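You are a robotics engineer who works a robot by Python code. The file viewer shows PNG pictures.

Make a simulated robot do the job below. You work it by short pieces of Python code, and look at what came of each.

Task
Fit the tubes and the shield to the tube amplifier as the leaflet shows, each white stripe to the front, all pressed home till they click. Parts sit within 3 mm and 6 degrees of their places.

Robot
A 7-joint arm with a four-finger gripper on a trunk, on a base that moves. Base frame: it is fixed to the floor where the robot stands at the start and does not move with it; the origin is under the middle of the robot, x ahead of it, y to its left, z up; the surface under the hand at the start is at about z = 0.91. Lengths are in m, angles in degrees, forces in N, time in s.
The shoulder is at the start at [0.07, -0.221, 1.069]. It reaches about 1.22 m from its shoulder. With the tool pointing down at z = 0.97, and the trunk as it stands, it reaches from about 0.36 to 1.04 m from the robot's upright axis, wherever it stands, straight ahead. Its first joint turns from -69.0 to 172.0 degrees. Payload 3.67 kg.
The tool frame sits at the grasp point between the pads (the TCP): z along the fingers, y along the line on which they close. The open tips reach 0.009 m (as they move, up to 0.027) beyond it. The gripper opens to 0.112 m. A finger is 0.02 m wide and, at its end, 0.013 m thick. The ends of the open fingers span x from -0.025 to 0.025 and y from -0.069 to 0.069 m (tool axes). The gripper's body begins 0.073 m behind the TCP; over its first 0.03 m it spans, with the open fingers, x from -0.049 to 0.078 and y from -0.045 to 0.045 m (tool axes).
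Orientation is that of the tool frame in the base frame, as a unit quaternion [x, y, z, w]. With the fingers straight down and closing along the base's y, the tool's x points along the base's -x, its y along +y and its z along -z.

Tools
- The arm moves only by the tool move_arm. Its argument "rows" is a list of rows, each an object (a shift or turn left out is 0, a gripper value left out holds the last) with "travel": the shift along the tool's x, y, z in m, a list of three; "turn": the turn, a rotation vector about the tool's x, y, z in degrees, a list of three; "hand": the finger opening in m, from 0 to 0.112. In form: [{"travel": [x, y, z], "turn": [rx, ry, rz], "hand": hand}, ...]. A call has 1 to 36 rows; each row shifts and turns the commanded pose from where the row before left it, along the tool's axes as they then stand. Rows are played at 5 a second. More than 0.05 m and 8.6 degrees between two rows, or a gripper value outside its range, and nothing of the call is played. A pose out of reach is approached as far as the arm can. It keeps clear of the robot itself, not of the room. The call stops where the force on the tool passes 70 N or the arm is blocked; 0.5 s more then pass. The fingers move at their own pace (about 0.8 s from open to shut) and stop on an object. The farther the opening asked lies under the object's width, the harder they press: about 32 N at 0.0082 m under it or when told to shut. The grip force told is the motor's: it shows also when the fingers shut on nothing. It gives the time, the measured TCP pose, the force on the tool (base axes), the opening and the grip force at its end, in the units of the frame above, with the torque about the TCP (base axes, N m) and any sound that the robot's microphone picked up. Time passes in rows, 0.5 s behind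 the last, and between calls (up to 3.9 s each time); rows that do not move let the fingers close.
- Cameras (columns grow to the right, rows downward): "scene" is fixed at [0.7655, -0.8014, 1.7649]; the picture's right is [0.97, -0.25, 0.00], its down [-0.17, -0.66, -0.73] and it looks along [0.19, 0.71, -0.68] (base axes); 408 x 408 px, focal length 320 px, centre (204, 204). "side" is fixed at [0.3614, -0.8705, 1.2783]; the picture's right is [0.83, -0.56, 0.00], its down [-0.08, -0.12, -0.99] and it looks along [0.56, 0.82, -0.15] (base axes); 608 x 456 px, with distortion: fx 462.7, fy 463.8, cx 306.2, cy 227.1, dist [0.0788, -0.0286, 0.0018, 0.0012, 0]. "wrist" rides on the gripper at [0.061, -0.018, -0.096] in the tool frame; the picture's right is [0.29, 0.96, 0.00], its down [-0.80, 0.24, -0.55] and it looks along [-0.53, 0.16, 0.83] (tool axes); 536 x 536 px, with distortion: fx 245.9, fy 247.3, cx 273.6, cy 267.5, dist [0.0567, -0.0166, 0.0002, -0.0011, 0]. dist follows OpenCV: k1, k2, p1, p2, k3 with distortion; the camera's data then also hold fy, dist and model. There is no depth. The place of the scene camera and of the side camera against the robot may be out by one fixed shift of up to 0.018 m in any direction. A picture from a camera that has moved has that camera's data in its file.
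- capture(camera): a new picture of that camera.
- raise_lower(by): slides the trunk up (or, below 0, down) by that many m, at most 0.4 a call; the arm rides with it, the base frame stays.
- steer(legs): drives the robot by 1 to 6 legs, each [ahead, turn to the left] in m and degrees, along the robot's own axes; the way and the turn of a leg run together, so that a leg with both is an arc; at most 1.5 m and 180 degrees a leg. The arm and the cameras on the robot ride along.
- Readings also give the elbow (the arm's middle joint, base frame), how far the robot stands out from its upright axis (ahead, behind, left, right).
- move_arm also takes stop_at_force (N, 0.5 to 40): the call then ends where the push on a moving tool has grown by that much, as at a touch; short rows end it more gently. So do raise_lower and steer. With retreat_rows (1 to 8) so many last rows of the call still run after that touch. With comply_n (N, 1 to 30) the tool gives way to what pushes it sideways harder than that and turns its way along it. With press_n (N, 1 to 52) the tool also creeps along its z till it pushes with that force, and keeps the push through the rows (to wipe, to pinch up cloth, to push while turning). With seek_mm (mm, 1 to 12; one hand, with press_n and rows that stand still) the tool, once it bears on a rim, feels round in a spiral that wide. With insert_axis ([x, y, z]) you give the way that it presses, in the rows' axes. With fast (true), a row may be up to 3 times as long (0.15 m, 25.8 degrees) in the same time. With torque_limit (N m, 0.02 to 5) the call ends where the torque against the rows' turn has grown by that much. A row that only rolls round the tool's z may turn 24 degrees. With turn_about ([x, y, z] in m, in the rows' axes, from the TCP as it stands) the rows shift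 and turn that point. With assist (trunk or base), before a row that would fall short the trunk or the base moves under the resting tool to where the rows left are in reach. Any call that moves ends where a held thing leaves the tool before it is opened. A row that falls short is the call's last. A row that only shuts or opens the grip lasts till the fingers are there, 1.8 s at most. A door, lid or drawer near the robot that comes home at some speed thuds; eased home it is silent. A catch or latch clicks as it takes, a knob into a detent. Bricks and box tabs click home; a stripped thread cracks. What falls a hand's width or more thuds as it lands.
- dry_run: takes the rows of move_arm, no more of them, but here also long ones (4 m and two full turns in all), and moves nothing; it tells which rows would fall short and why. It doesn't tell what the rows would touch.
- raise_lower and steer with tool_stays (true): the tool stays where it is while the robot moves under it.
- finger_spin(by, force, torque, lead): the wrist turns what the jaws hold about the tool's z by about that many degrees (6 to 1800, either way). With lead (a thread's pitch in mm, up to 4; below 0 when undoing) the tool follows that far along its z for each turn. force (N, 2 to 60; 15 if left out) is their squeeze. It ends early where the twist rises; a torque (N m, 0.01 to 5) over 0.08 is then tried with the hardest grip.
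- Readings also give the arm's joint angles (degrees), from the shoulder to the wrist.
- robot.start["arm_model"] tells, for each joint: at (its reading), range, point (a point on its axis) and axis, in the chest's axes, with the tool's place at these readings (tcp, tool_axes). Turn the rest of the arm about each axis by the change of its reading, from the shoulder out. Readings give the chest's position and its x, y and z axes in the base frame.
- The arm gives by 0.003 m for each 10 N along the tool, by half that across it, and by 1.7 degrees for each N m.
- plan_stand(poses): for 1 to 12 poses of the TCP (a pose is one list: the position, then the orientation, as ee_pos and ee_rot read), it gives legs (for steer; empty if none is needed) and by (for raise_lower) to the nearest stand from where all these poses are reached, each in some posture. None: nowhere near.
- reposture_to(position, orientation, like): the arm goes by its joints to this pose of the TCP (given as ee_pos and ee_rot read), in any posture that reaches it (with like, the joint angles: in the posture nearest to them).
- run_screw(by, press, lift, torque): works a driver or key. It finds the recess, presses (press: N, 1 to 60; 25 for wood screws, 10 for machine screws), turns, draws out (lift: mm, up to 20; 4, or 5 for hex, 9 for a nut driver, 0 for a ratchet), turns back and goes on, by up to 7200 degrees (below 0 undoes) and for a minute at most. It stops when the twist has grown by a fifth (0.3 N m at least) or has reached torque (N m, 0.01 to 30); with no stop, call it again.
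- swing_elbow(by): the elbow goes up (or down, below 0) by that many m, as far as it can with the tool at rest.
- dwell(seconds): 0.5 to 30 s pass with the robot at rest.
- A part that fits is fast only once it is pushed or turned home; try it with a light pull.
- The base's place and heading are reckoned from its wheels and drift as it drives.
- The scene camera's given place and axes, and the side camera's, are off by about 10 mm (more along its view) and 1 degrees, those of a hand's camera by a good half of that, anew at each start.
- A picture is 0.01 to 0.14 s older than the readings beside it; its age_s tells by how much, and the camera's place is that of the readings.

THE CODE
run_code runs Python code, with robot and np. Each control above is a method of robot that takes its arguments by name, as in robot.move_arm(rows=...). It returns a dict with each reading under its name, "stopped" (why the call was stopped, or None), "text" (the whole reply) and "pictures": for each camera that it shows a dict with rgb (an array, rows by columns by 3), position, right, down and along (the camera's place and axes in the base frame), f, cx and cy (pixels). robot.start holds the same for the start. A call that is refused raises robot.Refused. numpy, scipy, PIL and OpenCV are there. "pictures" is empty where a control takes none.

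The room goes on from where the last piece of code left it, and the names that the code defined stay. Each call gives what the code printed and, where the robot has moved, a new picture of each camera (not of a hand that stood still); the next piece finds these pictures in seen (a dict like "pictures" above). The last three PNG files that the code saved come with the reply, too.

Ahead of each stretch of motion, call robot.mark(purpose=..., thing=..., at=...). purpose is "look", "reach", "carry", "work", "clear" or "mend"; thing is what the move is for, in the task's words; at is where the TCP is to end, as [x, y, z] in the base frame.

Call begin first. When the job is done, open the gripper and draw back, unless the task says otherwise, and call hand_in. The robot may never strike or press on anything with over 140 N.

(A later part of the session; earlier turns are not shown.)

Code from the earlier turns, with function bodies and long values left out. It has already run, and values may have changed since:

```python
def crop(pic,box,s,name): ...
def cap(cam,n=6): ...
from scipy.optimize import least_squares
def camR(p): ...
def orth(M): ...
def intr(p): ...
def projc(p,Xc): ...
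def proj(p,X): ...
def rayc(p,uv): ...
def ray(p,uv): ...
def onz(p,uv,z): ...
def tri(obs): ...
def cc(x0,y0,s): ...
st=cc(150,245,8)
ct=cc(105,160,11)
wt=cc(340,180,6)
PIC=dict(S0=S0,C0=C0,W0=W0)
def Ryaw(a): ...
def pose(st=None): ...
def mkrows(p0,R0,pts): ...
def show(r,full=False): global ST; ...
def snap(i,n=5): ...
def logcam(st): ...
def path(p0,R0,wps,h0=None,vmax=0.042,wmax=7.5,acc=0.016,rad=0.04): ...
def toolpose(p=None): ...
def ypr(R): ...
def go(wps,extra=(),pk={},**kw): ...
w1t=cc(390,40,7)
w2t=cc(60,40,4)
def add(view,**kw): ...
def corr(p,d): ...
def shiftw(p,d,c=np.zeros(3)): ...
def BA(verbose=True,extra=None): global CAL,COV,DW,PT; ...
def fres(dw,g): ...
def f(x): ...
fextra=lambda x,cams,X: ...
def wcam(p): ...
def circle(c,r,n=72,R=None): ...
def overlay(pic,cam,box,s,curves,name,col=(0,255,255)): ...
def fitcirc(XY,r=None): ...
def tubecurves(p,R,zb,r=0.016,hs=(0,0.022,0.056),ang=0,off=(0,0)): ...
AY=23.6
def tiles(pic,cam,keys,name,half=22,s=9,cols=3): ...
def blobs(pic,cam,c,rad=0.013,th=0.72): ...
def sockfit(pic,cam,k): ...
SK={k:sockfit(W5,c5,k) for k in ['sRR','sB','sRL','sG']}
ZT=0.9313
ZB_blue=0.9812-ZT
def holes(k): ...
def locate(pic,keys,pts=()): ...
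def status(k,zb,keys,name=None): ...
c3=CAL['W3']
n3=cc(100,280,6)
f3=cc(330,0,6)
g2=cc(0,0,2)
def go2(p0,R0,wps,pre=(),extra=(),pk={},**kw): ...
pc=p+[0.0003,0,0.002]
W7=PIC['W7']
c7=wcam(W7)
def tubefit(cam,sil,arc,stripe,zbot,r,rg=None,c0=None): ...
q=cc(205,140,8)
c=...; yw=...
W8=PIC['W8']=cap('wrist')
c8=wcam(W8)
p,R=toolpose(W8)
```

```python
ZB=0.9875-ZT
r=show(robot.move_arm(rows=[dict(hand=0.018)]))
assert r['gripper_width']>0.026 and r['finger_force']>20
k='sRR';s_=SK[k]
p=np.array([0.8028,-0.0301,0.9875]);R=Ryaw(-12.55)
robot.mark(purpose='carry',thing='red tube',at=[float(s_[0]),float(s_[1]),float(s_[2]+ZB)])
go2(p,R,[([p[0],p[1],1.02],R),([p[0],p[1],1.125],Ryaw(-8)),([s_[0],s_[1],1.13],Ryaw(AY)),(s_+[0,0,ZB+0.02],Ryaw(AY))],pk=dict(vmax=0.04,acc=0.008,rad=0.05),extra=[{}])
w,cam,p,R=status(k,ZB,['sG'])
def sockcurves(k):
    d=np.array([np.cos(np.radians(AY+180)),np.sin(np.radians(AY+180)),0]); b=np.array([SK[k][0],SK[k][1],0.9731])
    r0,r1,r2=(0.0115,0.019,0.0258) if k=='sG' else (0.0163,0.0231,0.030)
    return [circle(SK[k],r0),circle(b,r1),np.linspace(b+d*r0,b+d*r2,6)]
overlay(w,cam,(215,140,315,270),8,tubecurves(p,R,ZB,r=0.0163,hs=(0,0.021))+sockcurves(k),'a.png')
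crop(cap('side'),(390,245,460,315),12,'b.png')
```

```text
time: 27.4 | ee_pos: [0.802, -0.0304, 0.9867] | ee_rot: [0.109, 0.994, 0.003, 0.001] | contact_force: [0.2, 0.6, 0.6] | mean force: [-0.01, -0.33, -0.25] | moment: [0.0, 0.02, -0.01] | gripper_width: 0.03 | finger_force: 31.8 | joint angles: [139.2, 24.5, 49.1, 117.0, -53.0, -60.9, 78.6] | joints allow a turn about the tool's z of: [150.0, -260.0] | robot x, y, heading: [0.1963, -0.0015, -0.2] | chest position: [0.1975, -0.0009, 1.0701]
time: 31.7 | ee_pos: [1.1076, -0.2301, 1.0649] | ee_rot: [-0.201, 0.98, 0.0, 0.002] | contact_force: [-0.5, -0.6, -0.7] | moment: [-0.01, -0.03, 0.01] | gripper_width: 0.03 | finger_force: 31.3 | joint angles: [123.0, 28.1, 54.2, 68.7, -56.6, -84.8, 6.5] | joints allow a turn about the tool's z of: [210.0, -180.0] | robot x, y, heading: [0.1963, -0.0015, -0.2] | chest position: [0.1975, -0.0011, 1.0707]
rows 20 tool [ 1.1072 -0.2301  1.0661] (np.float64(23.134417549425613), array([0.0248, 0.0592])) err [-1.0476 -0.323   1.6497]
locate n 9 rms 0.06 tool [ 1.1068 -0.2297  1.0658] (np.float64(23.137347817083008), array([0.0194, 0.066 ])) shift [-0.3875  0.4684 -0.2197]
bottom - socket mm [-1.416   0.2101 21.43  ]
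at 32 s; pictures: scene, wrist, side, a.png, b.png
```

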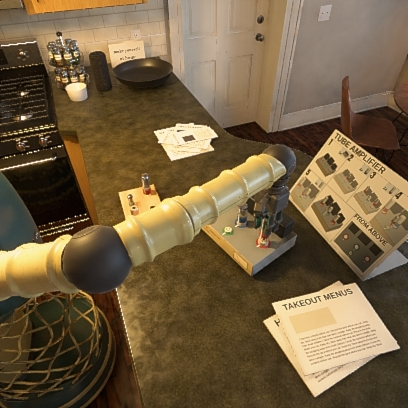

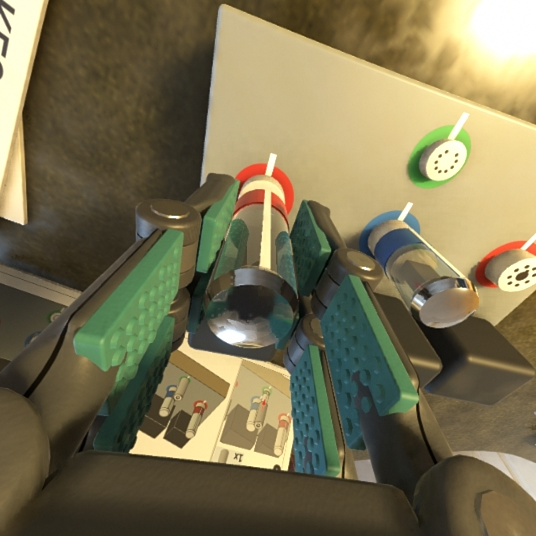

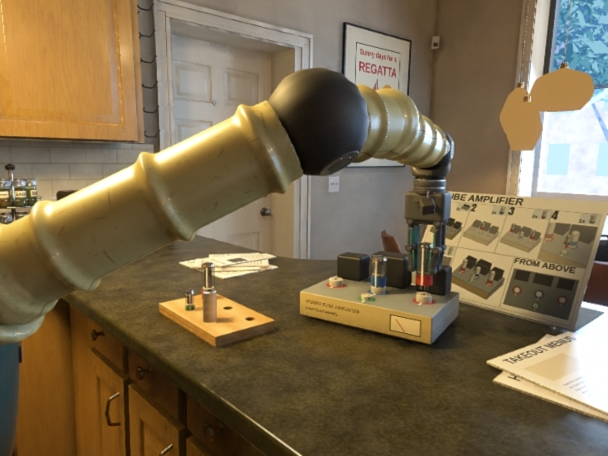

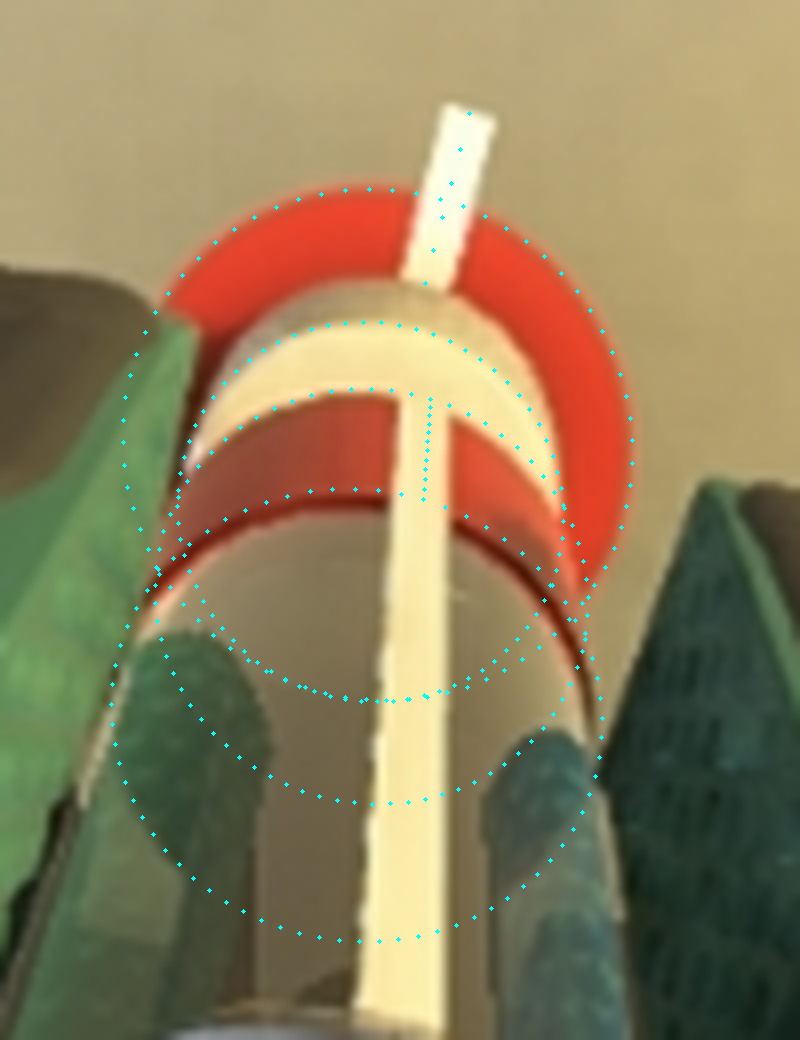

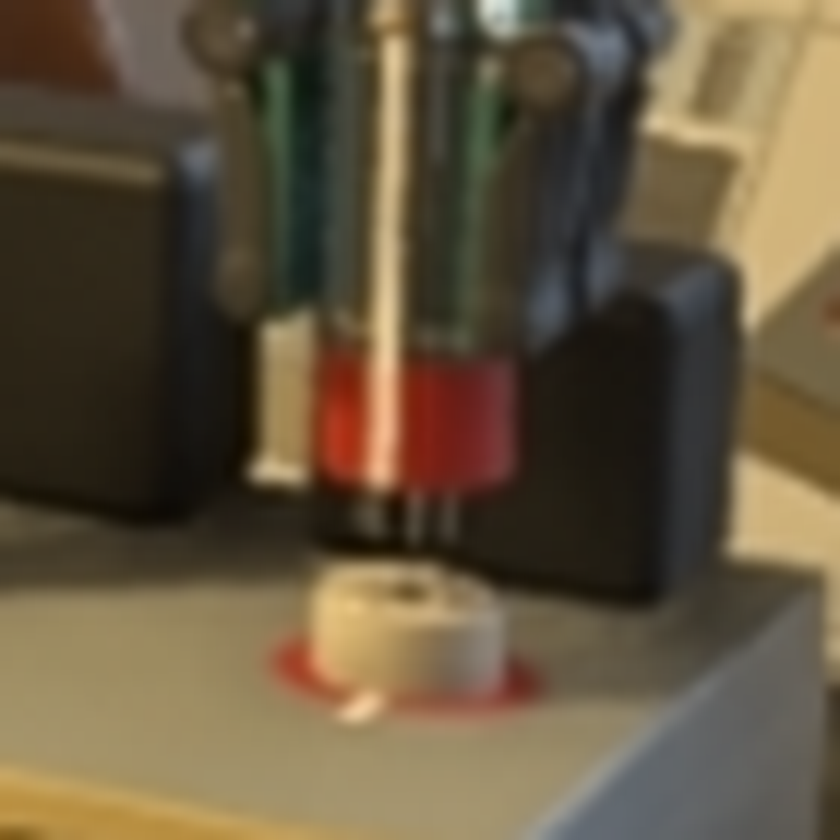

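```python
robot.mark(purpose='work',thing='red tube',at=[float(s_[0]),float(s_[1]),float(s_[2]+ZB)])
rows=[dict(travel=[-0.0008,-0.0004,0.003])]+[dict(travel=[0,0,0.0031])]*7
r=show(robot.move_arm(rows=rows,stop_at_force=10))
w,cam,p,R=status(k,ZB,['sG'])
overlay(w,cam,(215,140,315,270),8,tubecurves(p,R,ZB,r=0.0163,hs=(0,0.021))+sockcurves(k),'a.png')
crop(cap('side'),(390,245,460,315),12,'b.png')
```

```text
time: 33.8 | ee_pos: [1.1083, -0.2314, 1.0421] | ee_rot: [-0.2, 0.98, 0.001, 0.002] | contact_force: [2.9, 1.4, 4.2] | moment: [0.22, 0.06, 0.0] | gripper_width: 0.03 | finger_force: 32.1 | joint angles: [121.6, 28.6, 54.5, 69.5, -57.5, -83.3, 7.0] | joints allow a turn about the tool's z of: [210.0, -180.0] | robot x, y, heading: [0.1963, -0.0015, -0.2] | chest position: [0.1975, -0.0009, 1.0703] | heard: snap
locate n 9 rms 0.069 tool [ 1.1085 -0.2298  1.0439] (np.float64(23.14624325922876), array([0.0404, 0.3724])) shift [-0.8096  0.2674 -0.6866]
bottom - socket mm [ 0.314   0.3614 -0.4831]
at 34 s; pictures: scene, wrist, side, a.png, b.png
```

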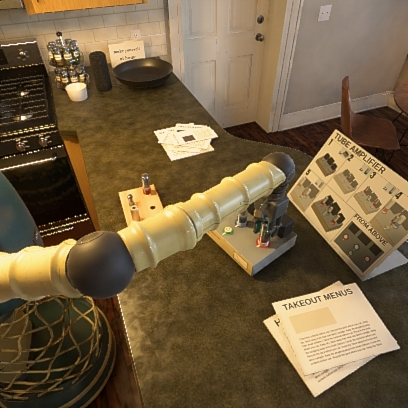

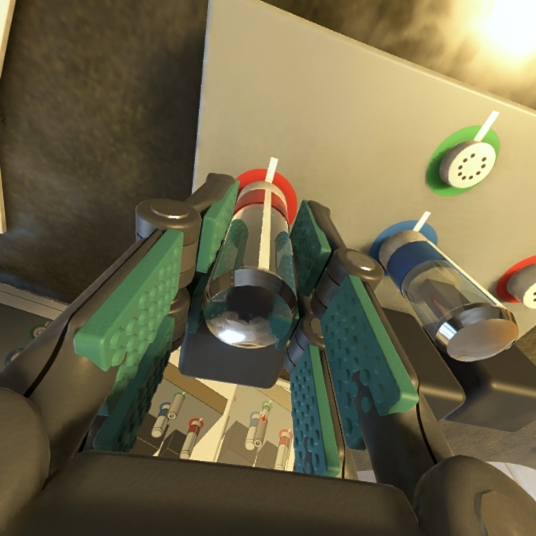

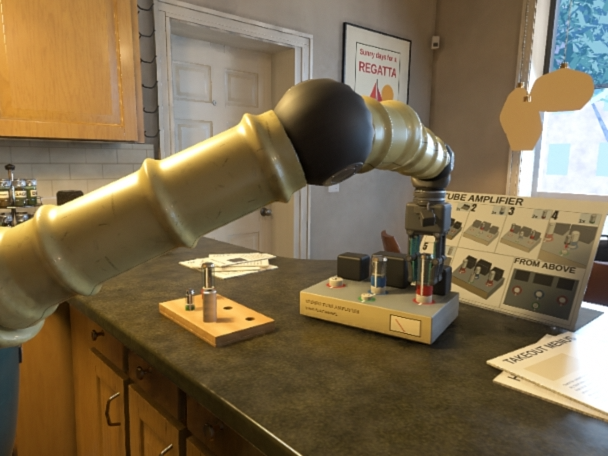

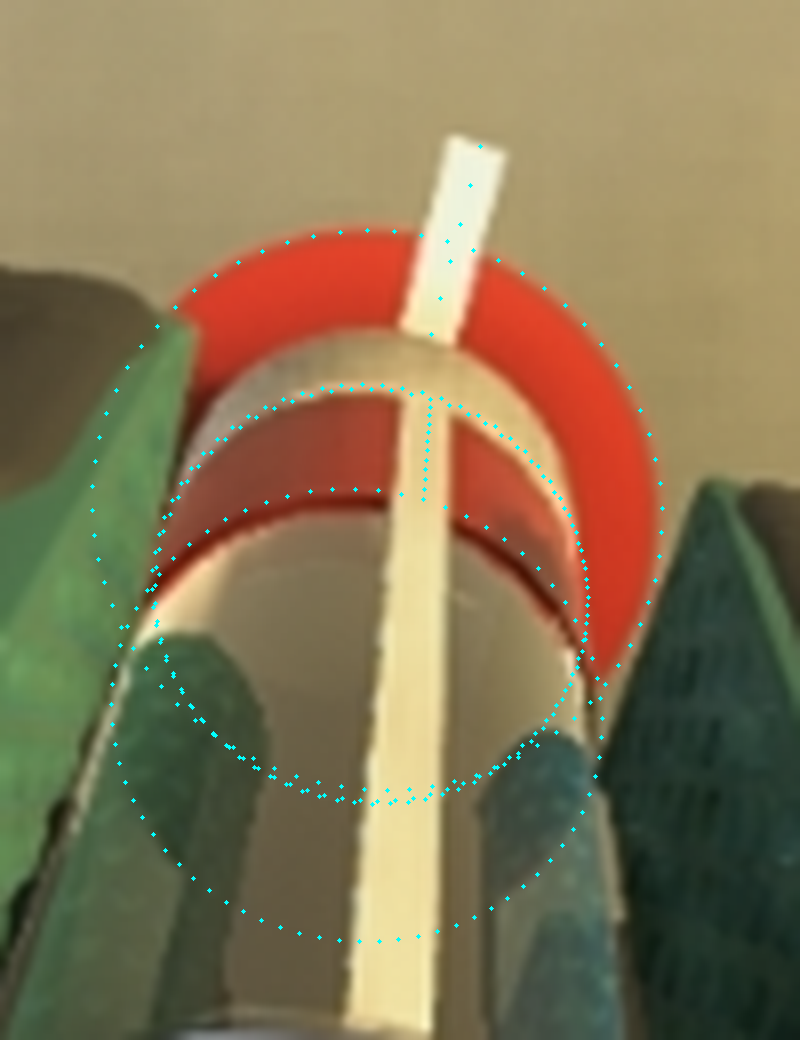

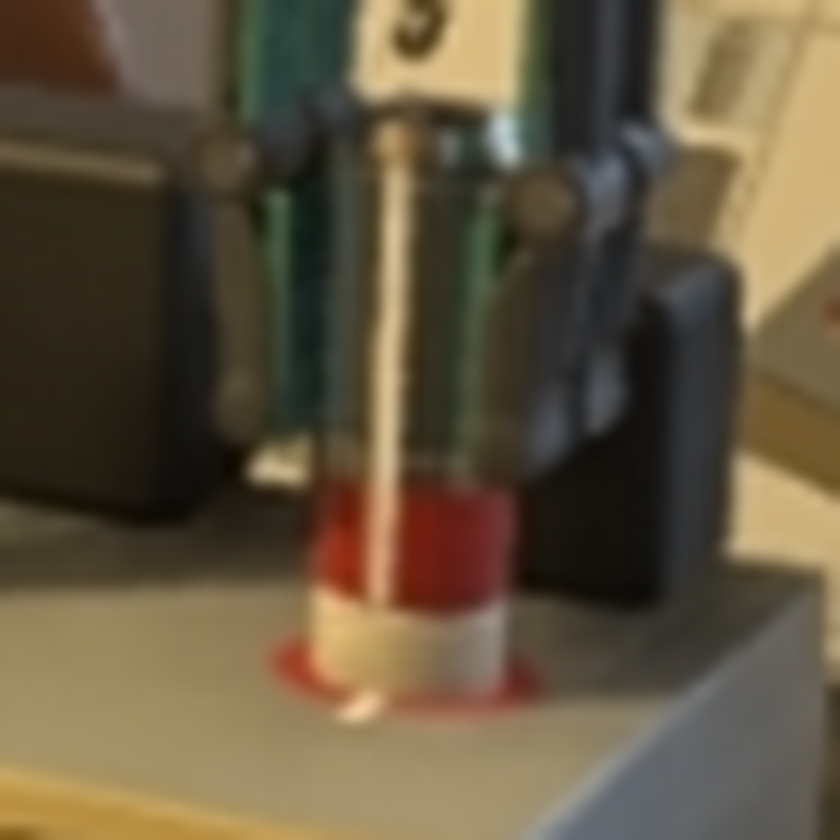

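```python
z0=p[2]
r=show(robot.move_arm(rows=[dict(travel=[0,0,-0.0023]),dict(travel=[0,0,-0.0023]),{},{}]))
w,cam,p,R=status(k,ZB,['sG'])
assert r['mean force'][2]<-2.2 and p[2]-z0<0.0008
robot.mark(purpose='clear',thing='red tube',at=[float(p[0]),float(p[1]),1.125])
go2(p+[0,0,0.002],R,[([p[0],p[1],1.125],R)],pre=[dict(hand=0.05)],pk=dict(vmax=0.035,acc=0.02))
robot.mark(purpose='reach',thing='second red tube',at=[0.783,0.149,0.988])
go2(np.array([p[0],p[1],1.125]),Ryaw(AY),[([0.783,0.149,1.125],Ryaw(55.5)),([0.783,0.149,1.062],Ryaw(55.5))],pk=dict(vmax=0.042,acc=0.012,rad=0.06))
W9=PIC['W9']=cap('wrist');c9=wcam(W9);p,R=toolpose(W9)
overlay(W9,c9,(205,140,315,270),8,tubecurves(p,R,p[2]-ZT,r=0.0163,hs=(0,0.021,0.078)),'a.png')
```

```text
time: 34.6 | ee_pos: [1.1083, -0.2314, 1.0421] | ee_rot: [-0.2, 0.98, 0.001, 0.002] | contact_force: [2.5, 1.4, -3.2] | mean force: [2.67, 1.56, -2.01] | moment: [0.19, -0.05, 0.03] | gripper_width: 0.03 | finger_force: 31.4 | joint angles: [121.7, 28.6, 54.4, 69.6, -57.4, -83.3, 7.0] | joints allow a turn about the tool's z of: [210.0, -180.0] | robot x, y, heading: [0.1963, -0.0015, -0.2] | chest position: [0.1955, -0.0007, 1.0694]
locate n 9 rms 0.072 tool [ 1.1085 -0.2298  1.0439] (np.float64(23.14181045897465), array([0.0265, 0.3719])) shift [-0.7759  0.2725 -0.7042]
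bottom - socket mm [ 0.3127  0.3613 -0.5137]
Traceback (most recent call last):
  File "code30", line 5, in <module>
    assert r['mean force'][2]<-2.2 and p[2]-z0<0.0008
           ^^^^^^^^^^^^^^^^^^^^^^^^^^^^^^^^^^^^^^^^^^
AssertionError
at 35 s; pictures: scene, wrist, side
```

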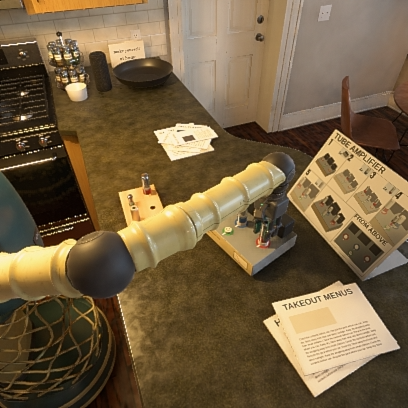

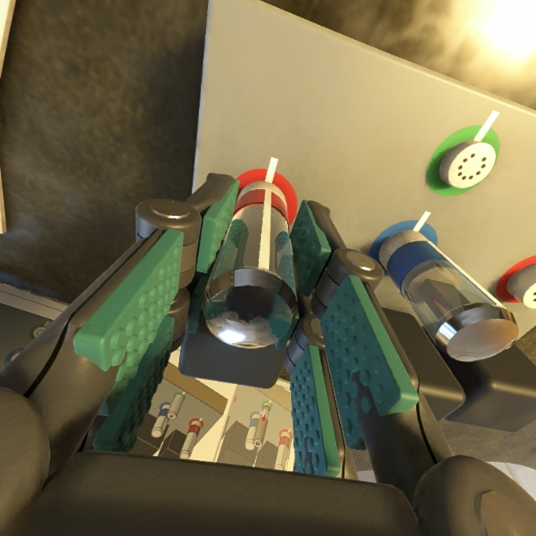

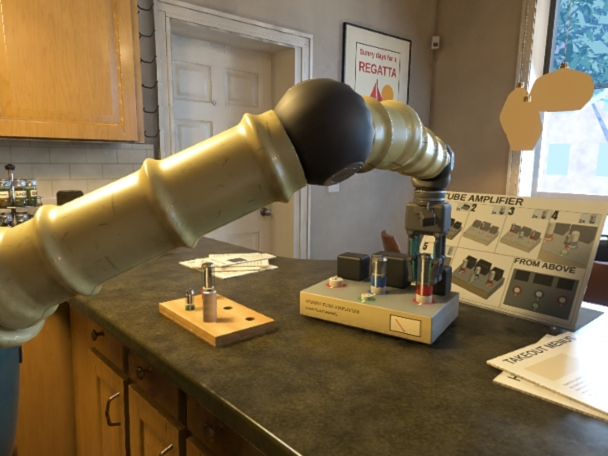

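```python
robot.mark(purpose='clear',thing='red tube',at=[float(p[0]),float(p[1]),1.125])
go2(p+[0,0,0.0015],R,[([p[0],p[1],1.125],R)],pre=[dict(hand=0.05)],pk=dict(vmax=0.035,acc=0.02))
robot.mark(purpose='reach',thing='second red tube',at=[0.783,0.149,0.988])
go2(np.array([p[0]-0.0007,p[1]-0.0004,1.125]),Ryaw(AY),[([0.783,0.149,1.125],Ryaw(55.5)),([0.783,0.149,1.062],Ryaw(55.5))],pk=dict(vmax=0.042,acc=0.012,rad=0.06))
W9=PIC['W9']=cap('wrist');c9=wcam(W9);p,R=toolpose(W9)
overlay(W9,c9,(205,140,315,270),8,tubecurves(p,R,p[2]-ZT,r=0.0163,hs=(0,0.021,0.078)),'a.png')
```

```text
time: 36.8 | ee_pos: [1.1061, -0.2324, 1.1242] | ee_rot: [-0.2, 0.98, 0.002, 0.002] | contact_force: [0.0, 0.6, 0.0] | moment: [-0.01, 0.01, -0.02] | gripper_width: 0.0497 | finger_force: 0.1 | joint angles: [125.0, 26.9, 56.0, 64.6, -55.4, -89.7, 4.9] | joints allow a turn about the tool's z of: [210.0, -180.0] | robot x, y, heading: [0.1963, -0.0015, -0.2] | chest position: [0.1951, -0.0006, 1.0687]
rows 5 tool [ 1.1082 -0.23    1.125 ] (np.float64(23.22733332217222), array([0.0494, 0.3755])) err [-0.2597 -0.2093  0.0122]
time: 40.7 | ee_pos: [0.784, 0.1497, 1.0612] | ee_rot: [-0.463, 0.886, -0.002, 0.002] | contact_force: [-1.1, 0.4, -0.5] | moment: [-0.06, 0.02, -0.02] | gripper_width: 0.0497 | finger_force: 0.0 | joint angles: [131.7, 12.2, 68.9, 104.3, -51.8, -73.1, 23.2] | joints allow a turn about the tool's z of: [190.0, -210.0] | robot x, y, heading: [0.1962, -0.0015, -0.2] | chest position: [0.1959, -0.0004, 1.0684]
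rows 17 tool [0.7845 0.1517 1.0611] (np.float64(55.1458464390715), array([ 0.1241, -0.0718])) err [ 1.5485  2.7018 -0.9323]
at 41 s; pictures: scene, wrist, side, a.png
```

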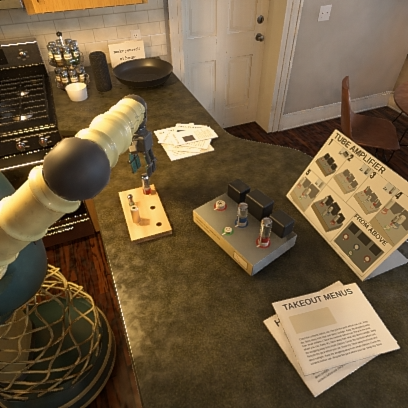

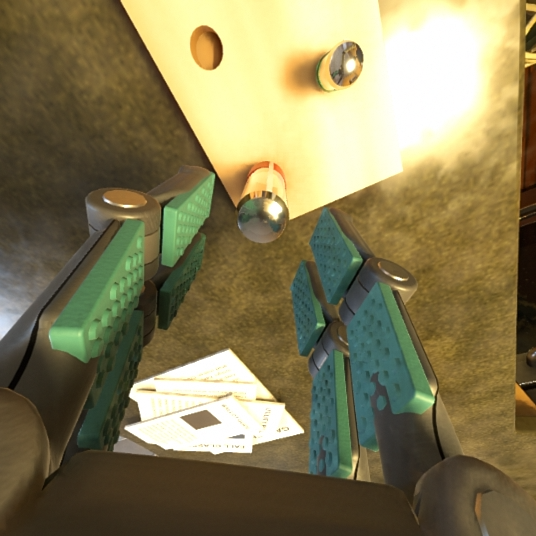

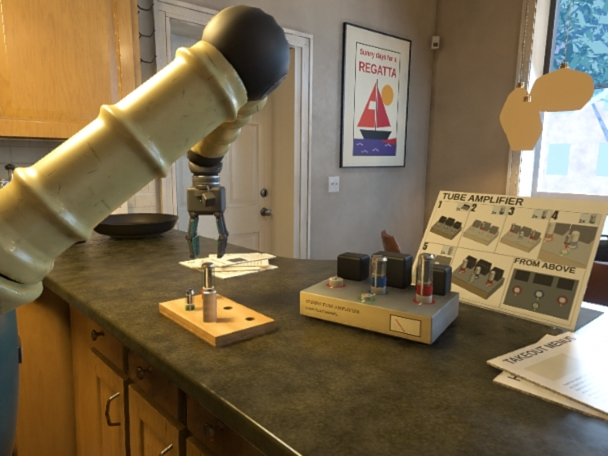

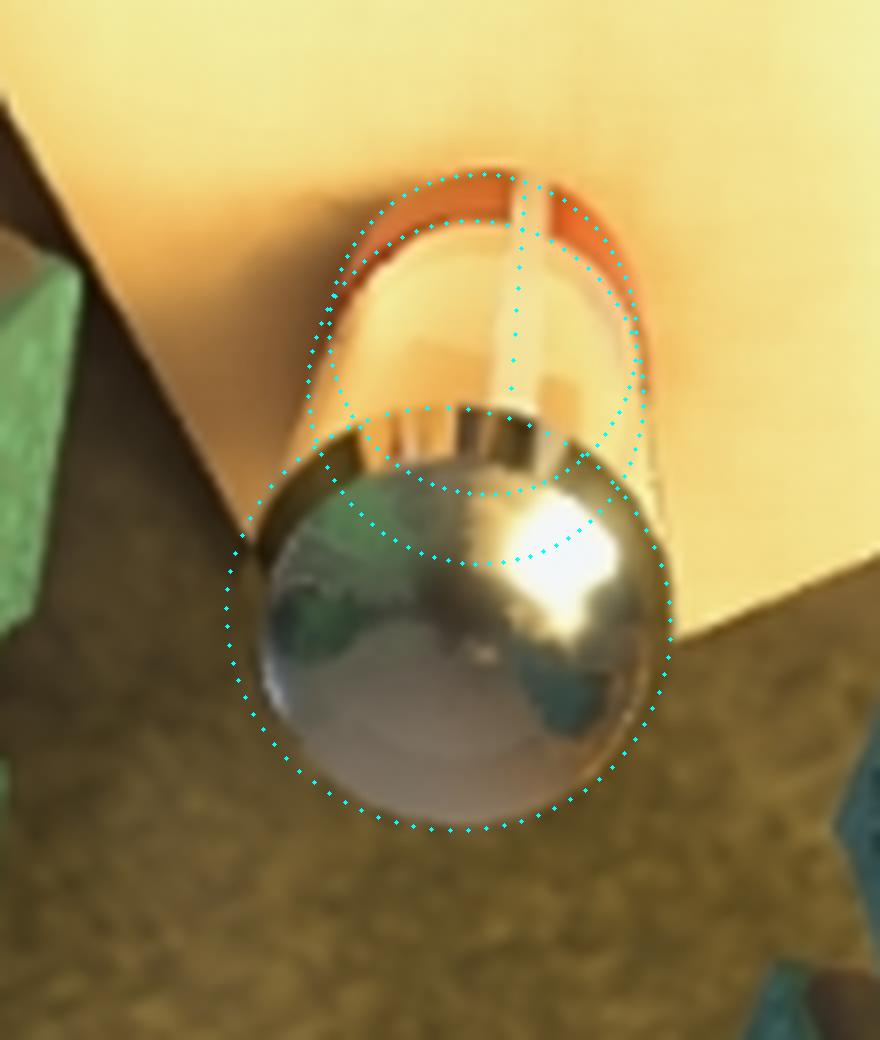

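```python
c,yw=tubefit(c9,[q(247,570),q(673,610)],[q(400,203),q(440,178),q(490,169),q(600,213),q(628,262)],[q(530,200),q(516,395)],ZT,0.0163,0.0157,p)
go2(p,Ryaw(55.3),[([c[0],c[1],1.04],Ryaw(yw)),([c[0],c[1],0.9875],Ryaw(yw))],pk=dict(vmax=0.03,acc=0.01,rad=0.01),extra=[{},dict(hand=0.018)])
w=cap('wrist');cam=wcam(w);p,R=toolpose(w)
overlay(w,cam,(190,170,330,400),5,tubecurves(p,R,p[2]-ZT,r=0.0163,hs=(0,0.021,0.078)),'a.png')
```

```text
centre [0.7837 0.1515] yaw 56.83019783641069 res [ 0.01 -0.1  -0.23  0.02  0.06  0.3  -0.25 -0.02  0.02]
time: 42.9 | ee_pos: [0.784, 0.1498, 0.9884] | ee_rot: [-0.474, 0.881, -0.002, 0.001] | contact_force: [-1.2, 0.7, -0.6] | mean force: [-0.45, -0.02, 0.36] | moment: [0.01, -0.01, 0.01] | gripper_width: 0.0301 | finger_force: 31.8 | joint angles: [128.3, 10.9, 65.5, 107.3, -56.2, -67.2, 24.3] | joints allow a turn about the tool's z of: [190.0, -200.0] | robot x, y, heading: [0.1963, -0.0015, -0.2] | chest position: [0.1961, -0.0006, 1.0687]
rows 8 tool [0.7832 0.1512 0.9883] (np.float64(56.68766287139336), array([ 0.0138, -0.2752])) err [-0.4627 -0.2879  0.8119]
at 43 s; pictures: scene, wrist, side, a.png
```

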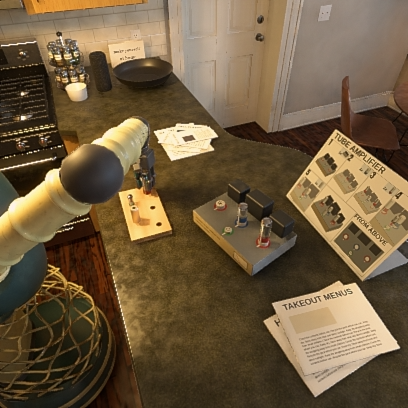

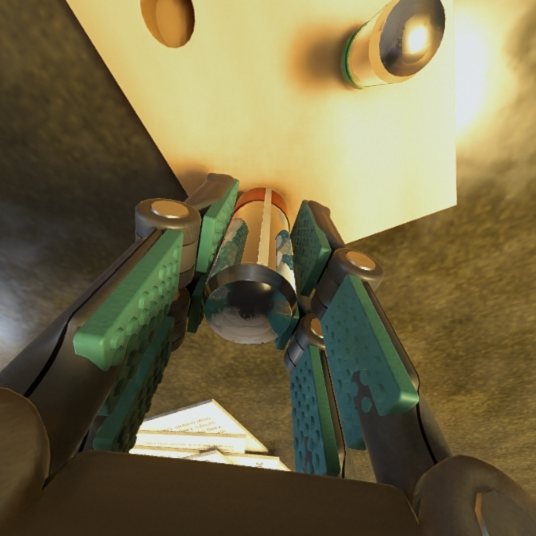

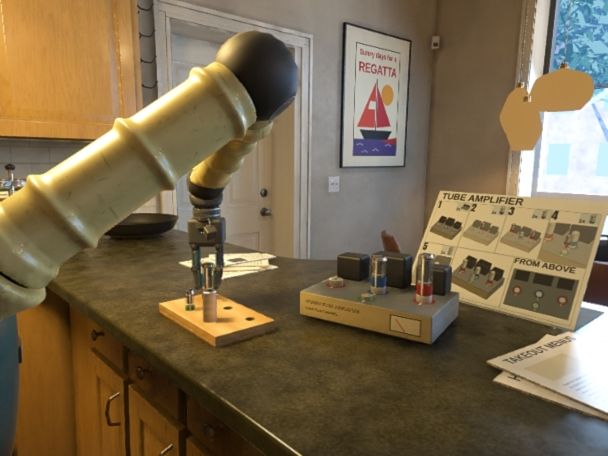

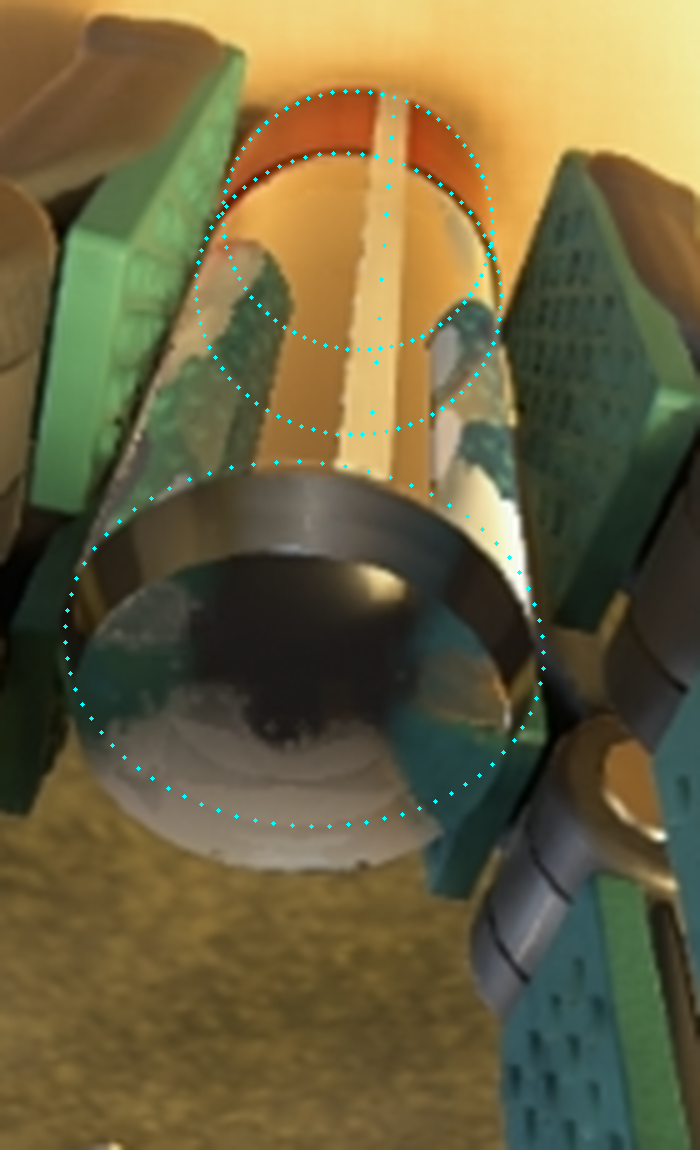

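```python
ZB=0.988-ZT
k='sRL';s_=SK[k]
p=np.array([0.7832,0.1503,0.988]);R=Ryaw(56.75)
robot.mark(purpose='carry',thing='second red tube',at=[float(s_[0]),float(s_[1]),float(s_[2]+ZB)])
go2(p,R,[([p[0],p[1],1.02],R),([p[0],p[1],1.115],Ryaw(52)),([s_[0],s_[1],1.12],Ryaw(AY)),(s_+[0,0,ZB+0.02],Ryaw(AY))],pk=dict(vmax=0.04,acc=0.008,rad=0.05),extra=[{}])
w,cam,p,R=status(k,ZB,['sG'])
overlay(w,cam,(215,140,315,270),8,tubecurves(p,R,ZB,r=0.0163,hs=(0,0.021))+sockcurves(k),'a.png')
crop(cap('side'),(302,230,372,300),12,'b.png')
```

```text
time: 46.9 | ee_pos: [1.0254, -0.0385, 1.0652] | ee_rot: [-0.205, 0.979, -0.003, 0.001] | contact_force: [-0.5, -0.2, -1.2] | moment: [0.01, 0.0, -0.02] | gripper_width: 0.0301 | finger_force: 31.8 | joint angles: [126.6, 19.5, 56.6, 80.8, -52.8, -79.6, 23.5] | joints allow a turn about the tool's z of: [180.0, -200.0] | robot x, y, heading: [0.1963, -0.0015, -0.2] | chest position: [0.1971, 0.0003, 1.071]
rows 18 tool [ 1.0259 -0.0383  1.0652] (np.float64(23.820980665896403), array([ 0.0759, -0.0801])) err [ 1.8477 -0.7425  0.1476]
locate n 9 rms 0.054 tool [ 1.025  -0.0386  1.0655] (np.float64(23.79134592013216), array([ 0.0637, -0.0966])) shift [-0.8156 -0.2911  0.2693]
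bottom - socket mm [ 1.0952 -1.1292 20.417 ]
at 47 s; pictures: scene, wrist, side, a.png, b.png
```

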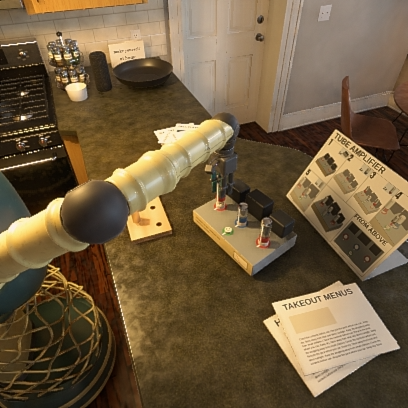

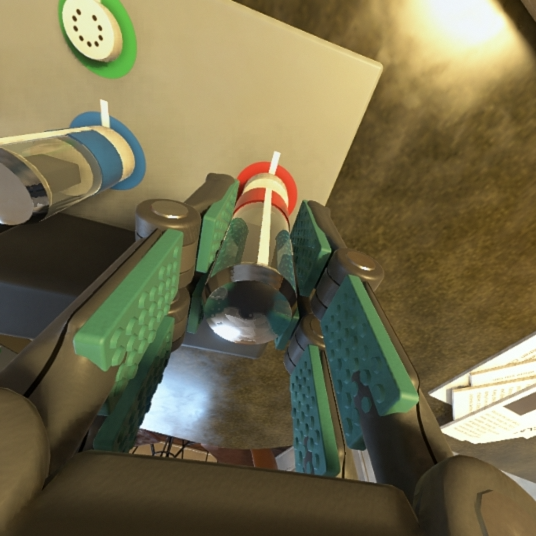

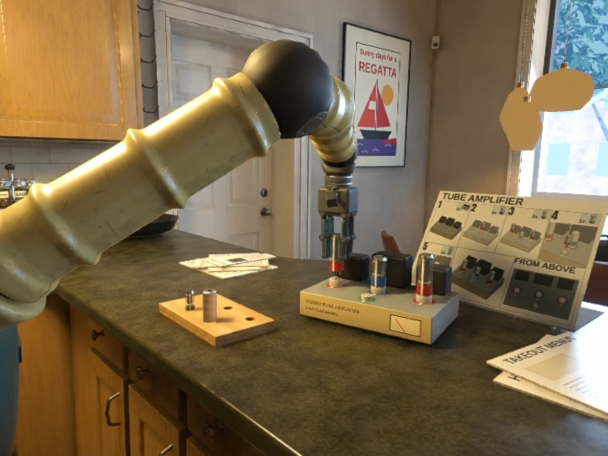

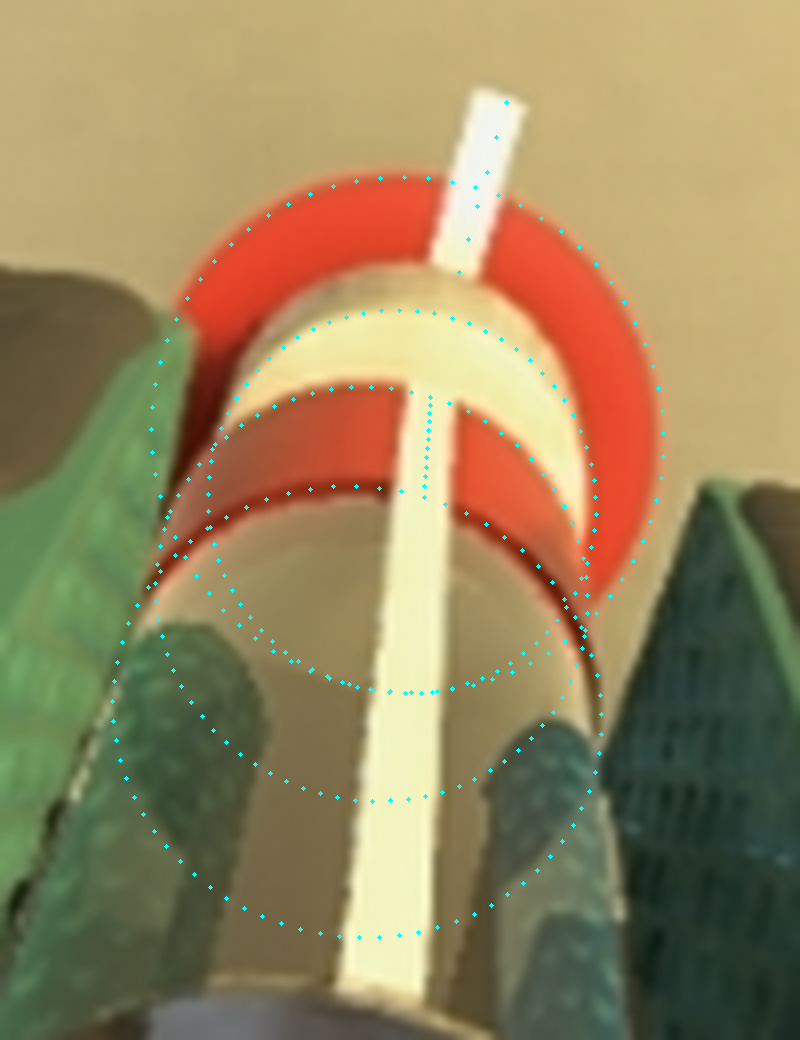

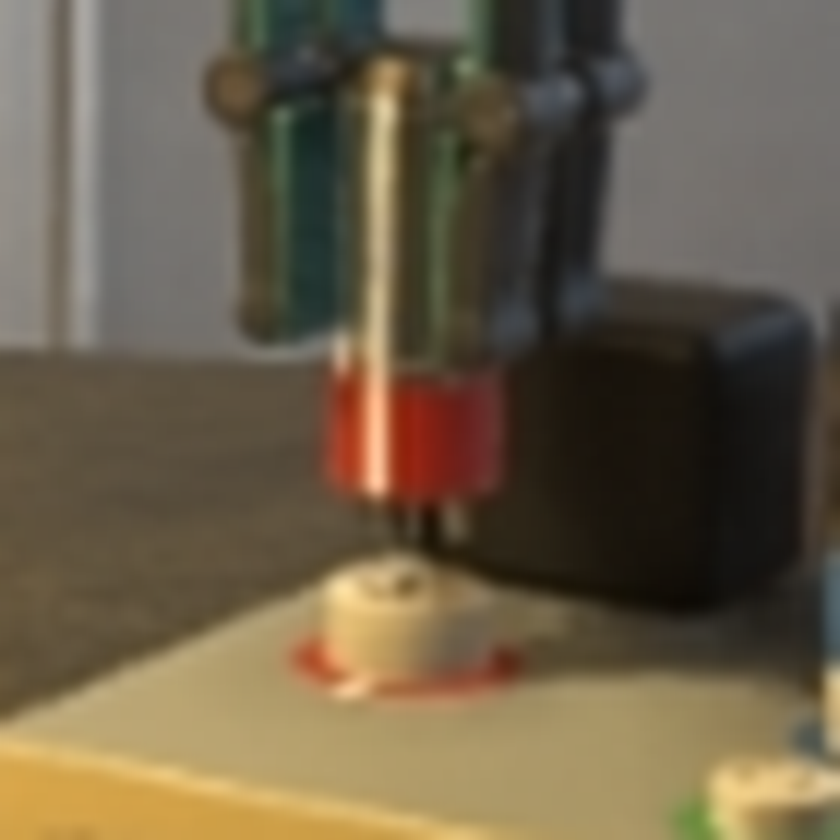

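```python
robot.mark(purpose='work',thing='second red tube',at=[float(s_[0]),float(s_[1]),float(s_[2]+ZB)])
rows=[dict(travel=[0.0005,0.0010,0.003])]+[dict(travel=[0,0,0.003])]*7
r=show(robot.move_arm(rows=rows,stop_at_force=10))
w,cam,p,R=status(k,ZB,['sG'])
overlay(w,cam,(215,140,315,270),8,tubecurves(p,R,ZB,r=0.0163,hs=(0,0.021))+sockcurves(k),'a.png')
crop(cap('side'),(302,230,372,300),12,'b.png')
# green stripe from earlier pictures
G=np.array([0.7183,0.0967,ZT])
crop(W7,(440,25,536,110),10,'c.png')
```

```text
time: 48.9 | ee_pos: [1.025, -0.0372, 1.0441] | ee_rot: [-0.206, 0.978, -0.002, 0.003] | contact_force: [5.9, 1.3, 6.1] | moment: [-0.04, -0.08, 0.01] | gripper_width: 0.0301 | finger_force: 31.9 | joint angles: [125.6, 19.7, 56.4, 81.9, -54.0, -77.9, 24.4] | joints allow a turn about the tool's z of: [180.0, -200.0] | robot x, y, heading: [0.1963, -0.0015, -0.2] | chest position: [0.1975, -0.0007, 1.0691] | heard: snap
locate n 8 rms 0.213 tool [ 1.0249 -0.0367  1.0448] (np.float64(23.758167464546727), array([ 0.2506, -0.1932])) shift [-0.9826  0.6286  0.1403]
bottom - socket mm [ 1.0953  0.6422 -0.2247]
at 49 s; pictures: scene, wrist, side, a.png, b.png, c.png
```

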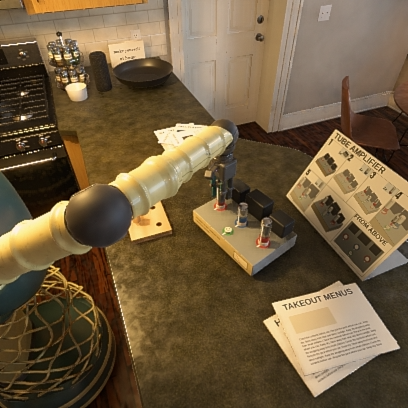

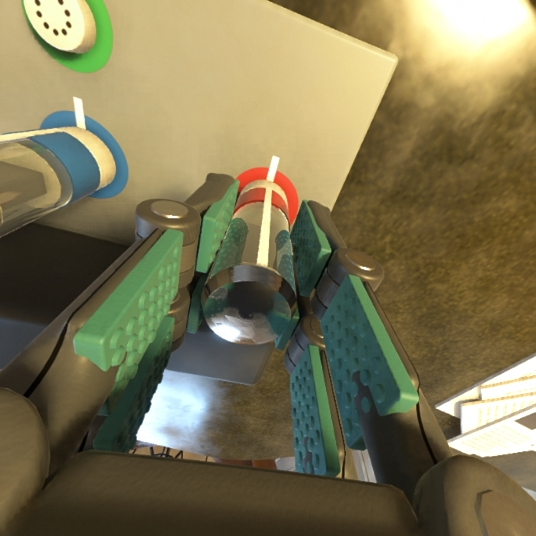

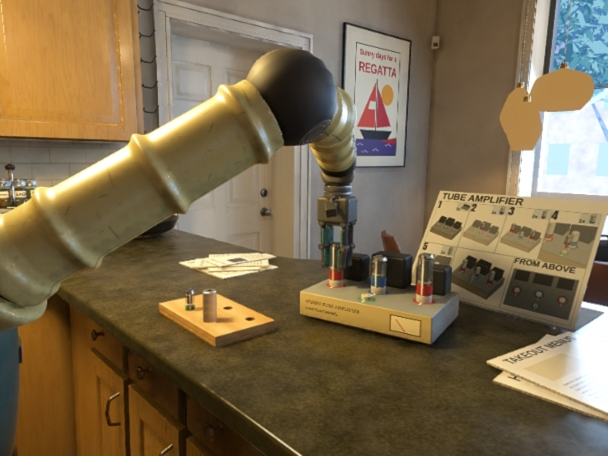

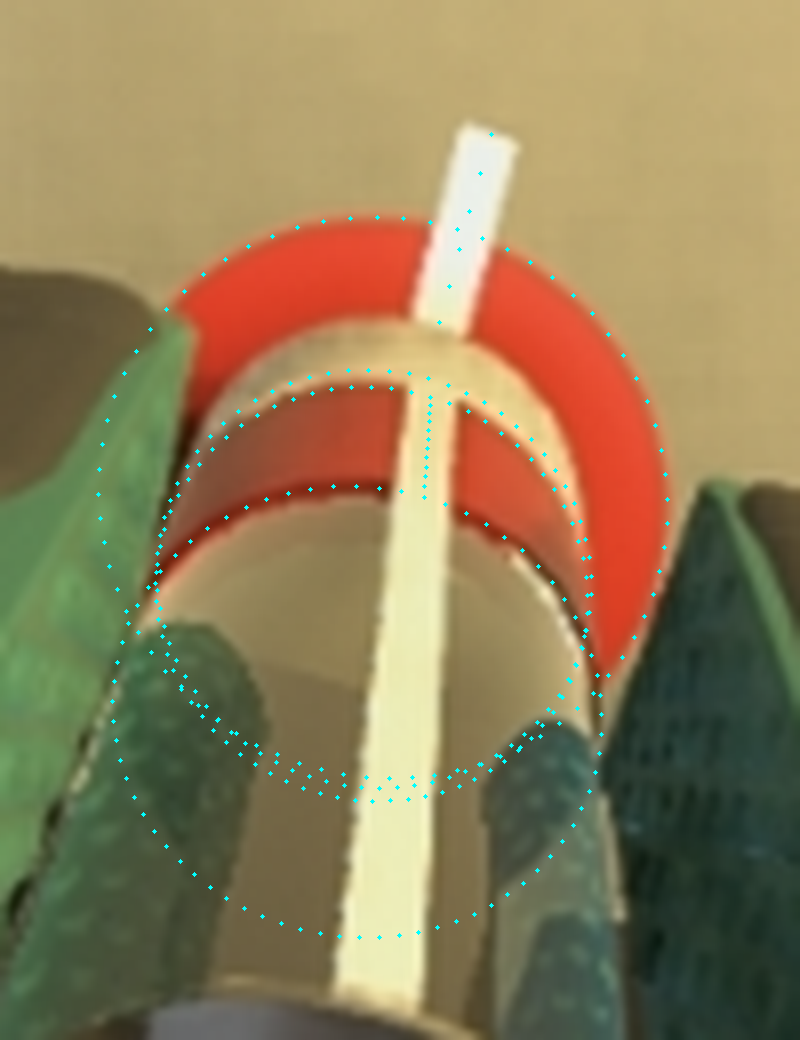

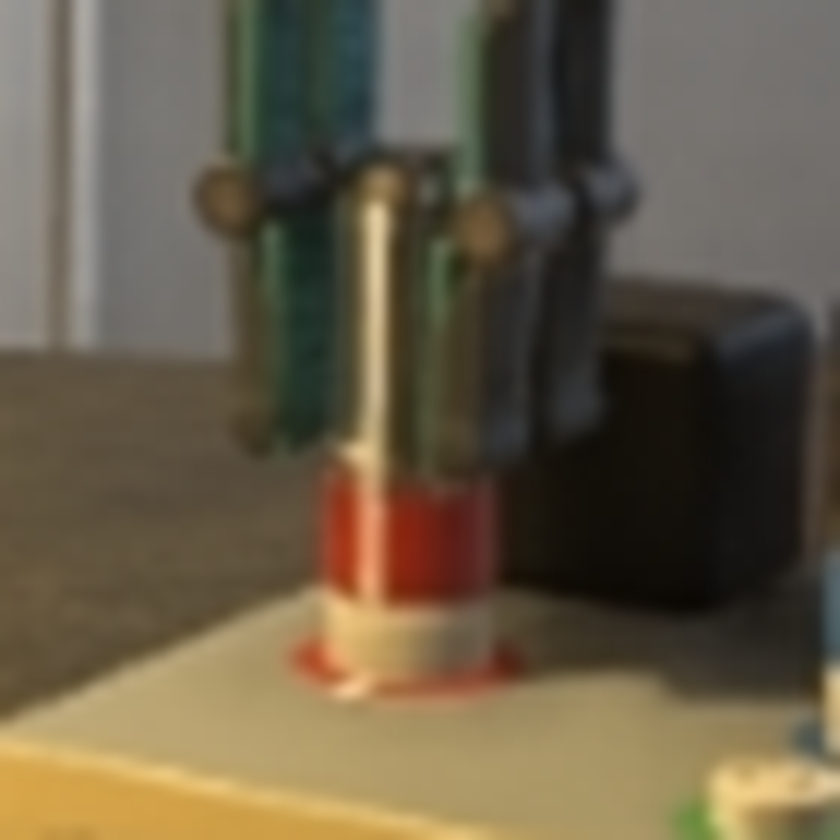

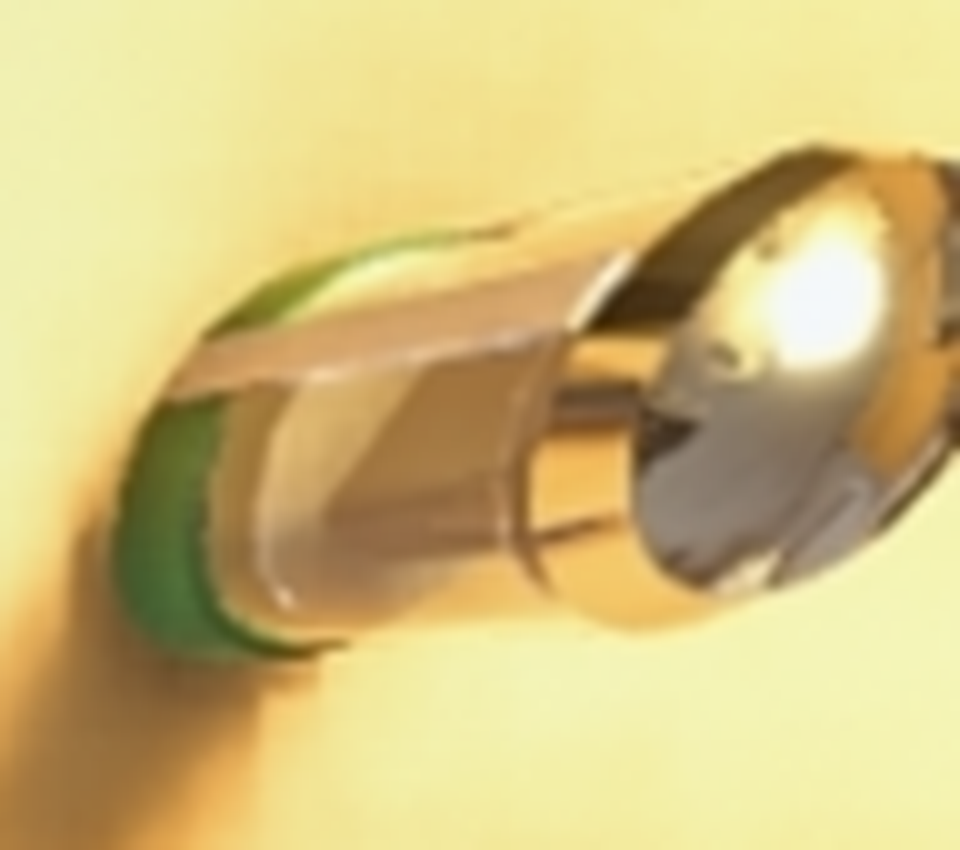

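```python
qg=cc(440,25,10)
cg,yg=tubefit(c7,[qg(480,226),qg(300,660)],[qg(280,272),qg(145,430),qg(113,520),qg(122,610),qg(170,657)],[qg(200,370),qg(570,296)],ZT,0.0102,0.0102,G)
z0=p[2]
r=show(robot.move_arm(rows=[dict(travel=[-0.0007,0,-0.003]),dict(travel=[0,0,-0.0027]),{},{}]))
w,cam,p,R=status(k,ZB,['sG'])
assert r['mean force'][2]<-1.5 and p[2]-z0<0.0008
robot.mark(purpose='clear',thing='second red tube',at=[float(p[0]),float(p[1]),1.12])
go2(p+[0,0,0.002],R,[([p[0],p[1],1.12],R)],pre=[dict(hand=0.05)],pk=dict(vmax=0.035,acc=0.02))
robot.mark(purpose='reach',thing='green tube',at=[0.718,0.097,0.968])
go2(np.array([p[0]-0.0005,p[1]-0.0003,1.12]),Ryaw(AY),[([G[0],G[1],1.11],Ryaw(yg),0.04),([G[0],G[1],1.02],Ryaw(yg),0.04)],pk=dict(vmax=0.042,acc=0.012,rad=0.06))
W10=PIC['W10']=cap('wrist');c10=wcam(W10);p,R=toolpose(W10)
overlay(W10,c10,(225,160,305,250),12,tubecurves(p,R,p[2]-ZT,r=0.0102,hs=(0,0.008,0.04)),'a.png')
```

```text
centre [0.7184 0.0957] yaw 69.32158091423071 res [ 0.12  0.24  0.51 -0.33 -0.05  0.13  0.21 -0.02  0.02]
time: 49.8 | ee_pos: [1.0251, -0.0372, 1.0441] | ee_rot: [-0.207, 0.978, -0.003, 0.002] | contact_force: [0.2, -2.6, -5.4] | mean force: [1.09, -2.32, -5.46] | moment: [-0.07, -0.06, -0.02] | gripper_width: 0.0301 | finger_force: 32.4 | joint angles: [125.6, 19.6, 56.3, 81.8, -53.8, -78.0, 24.3] | joints allow a turn about the tool's z of: [180.0, -200.0] | robot x, y, heading: [0.1962, -0.0015, -0.3] | chest position: [0.1977, -0.0008, 1.0689]
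locate n 8 rms 0.17099999999999999 tool [ 1.0248 -0.0368  1.0445] (np.float64(23.86006781847993), array([ 0.1405, -0.2467])) shift [-0.0296  0.4656  0.75  ]
bottom - socket mm [ 0.9354  0.4444 -0.5621]
time: 52.4 | ee_pos: [1.0249, -0.0365, 1.1204] | ee_rot: [-0.205, 0.979, -0.003, 0.002] | contact_force: [0.9, 0.0, -1.0] | moment: [0.02, -0.02, 0.01] | gripper_width: 0.0502 | finger_force: 0.2 | joint angles: [129.1, 18.6, 57.8, 77.5, -50.6, -83.7, 22.1] | joints allow a turn about the tool's z of: [180.0, -200.0] | robot x, y, heading: [0.1963, -0.0015, -0.2] | chest position: [0.1973, -0.0007, 1.0691]
rows 5 tool [ 1.0252 -0.0348  1.1223] (np.float64(23.79105396619696), array([ 0.1885, -0.1145])) err [0.3621 2.0857 2.2782]
time: 55.5 | ee_pos: [0.7185, 0.0951, 1.019] | ee_rot: [-0.568, 0.823, 0.001, 0.002] | contact_force: [0.7, -0.1, 0.0] | moment: [0.0, -0.04, -0.01] | gripper_width: 0.0401 | finger_force: 0.0 | joint angles: [131.6, 18.5, 68.8, 118.1, -56.2, -68.6, 16.2] | joints allow a turn about the tool's z of: [210.0, -200.0] | robot x, y, heading: [0.1962, -0.0015, -0.2] | chest position: [0.1972, -0.0005, 1.0695]
rows 14 tool [0.719  0.0958 1.0188] (np.float64(69.2021738419198), array([-0.0247,  0.0561])) err [ 0.6749 -0.9313 -1.2396]
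at 56 s; pictures: scene, wrist, side, a.png
```

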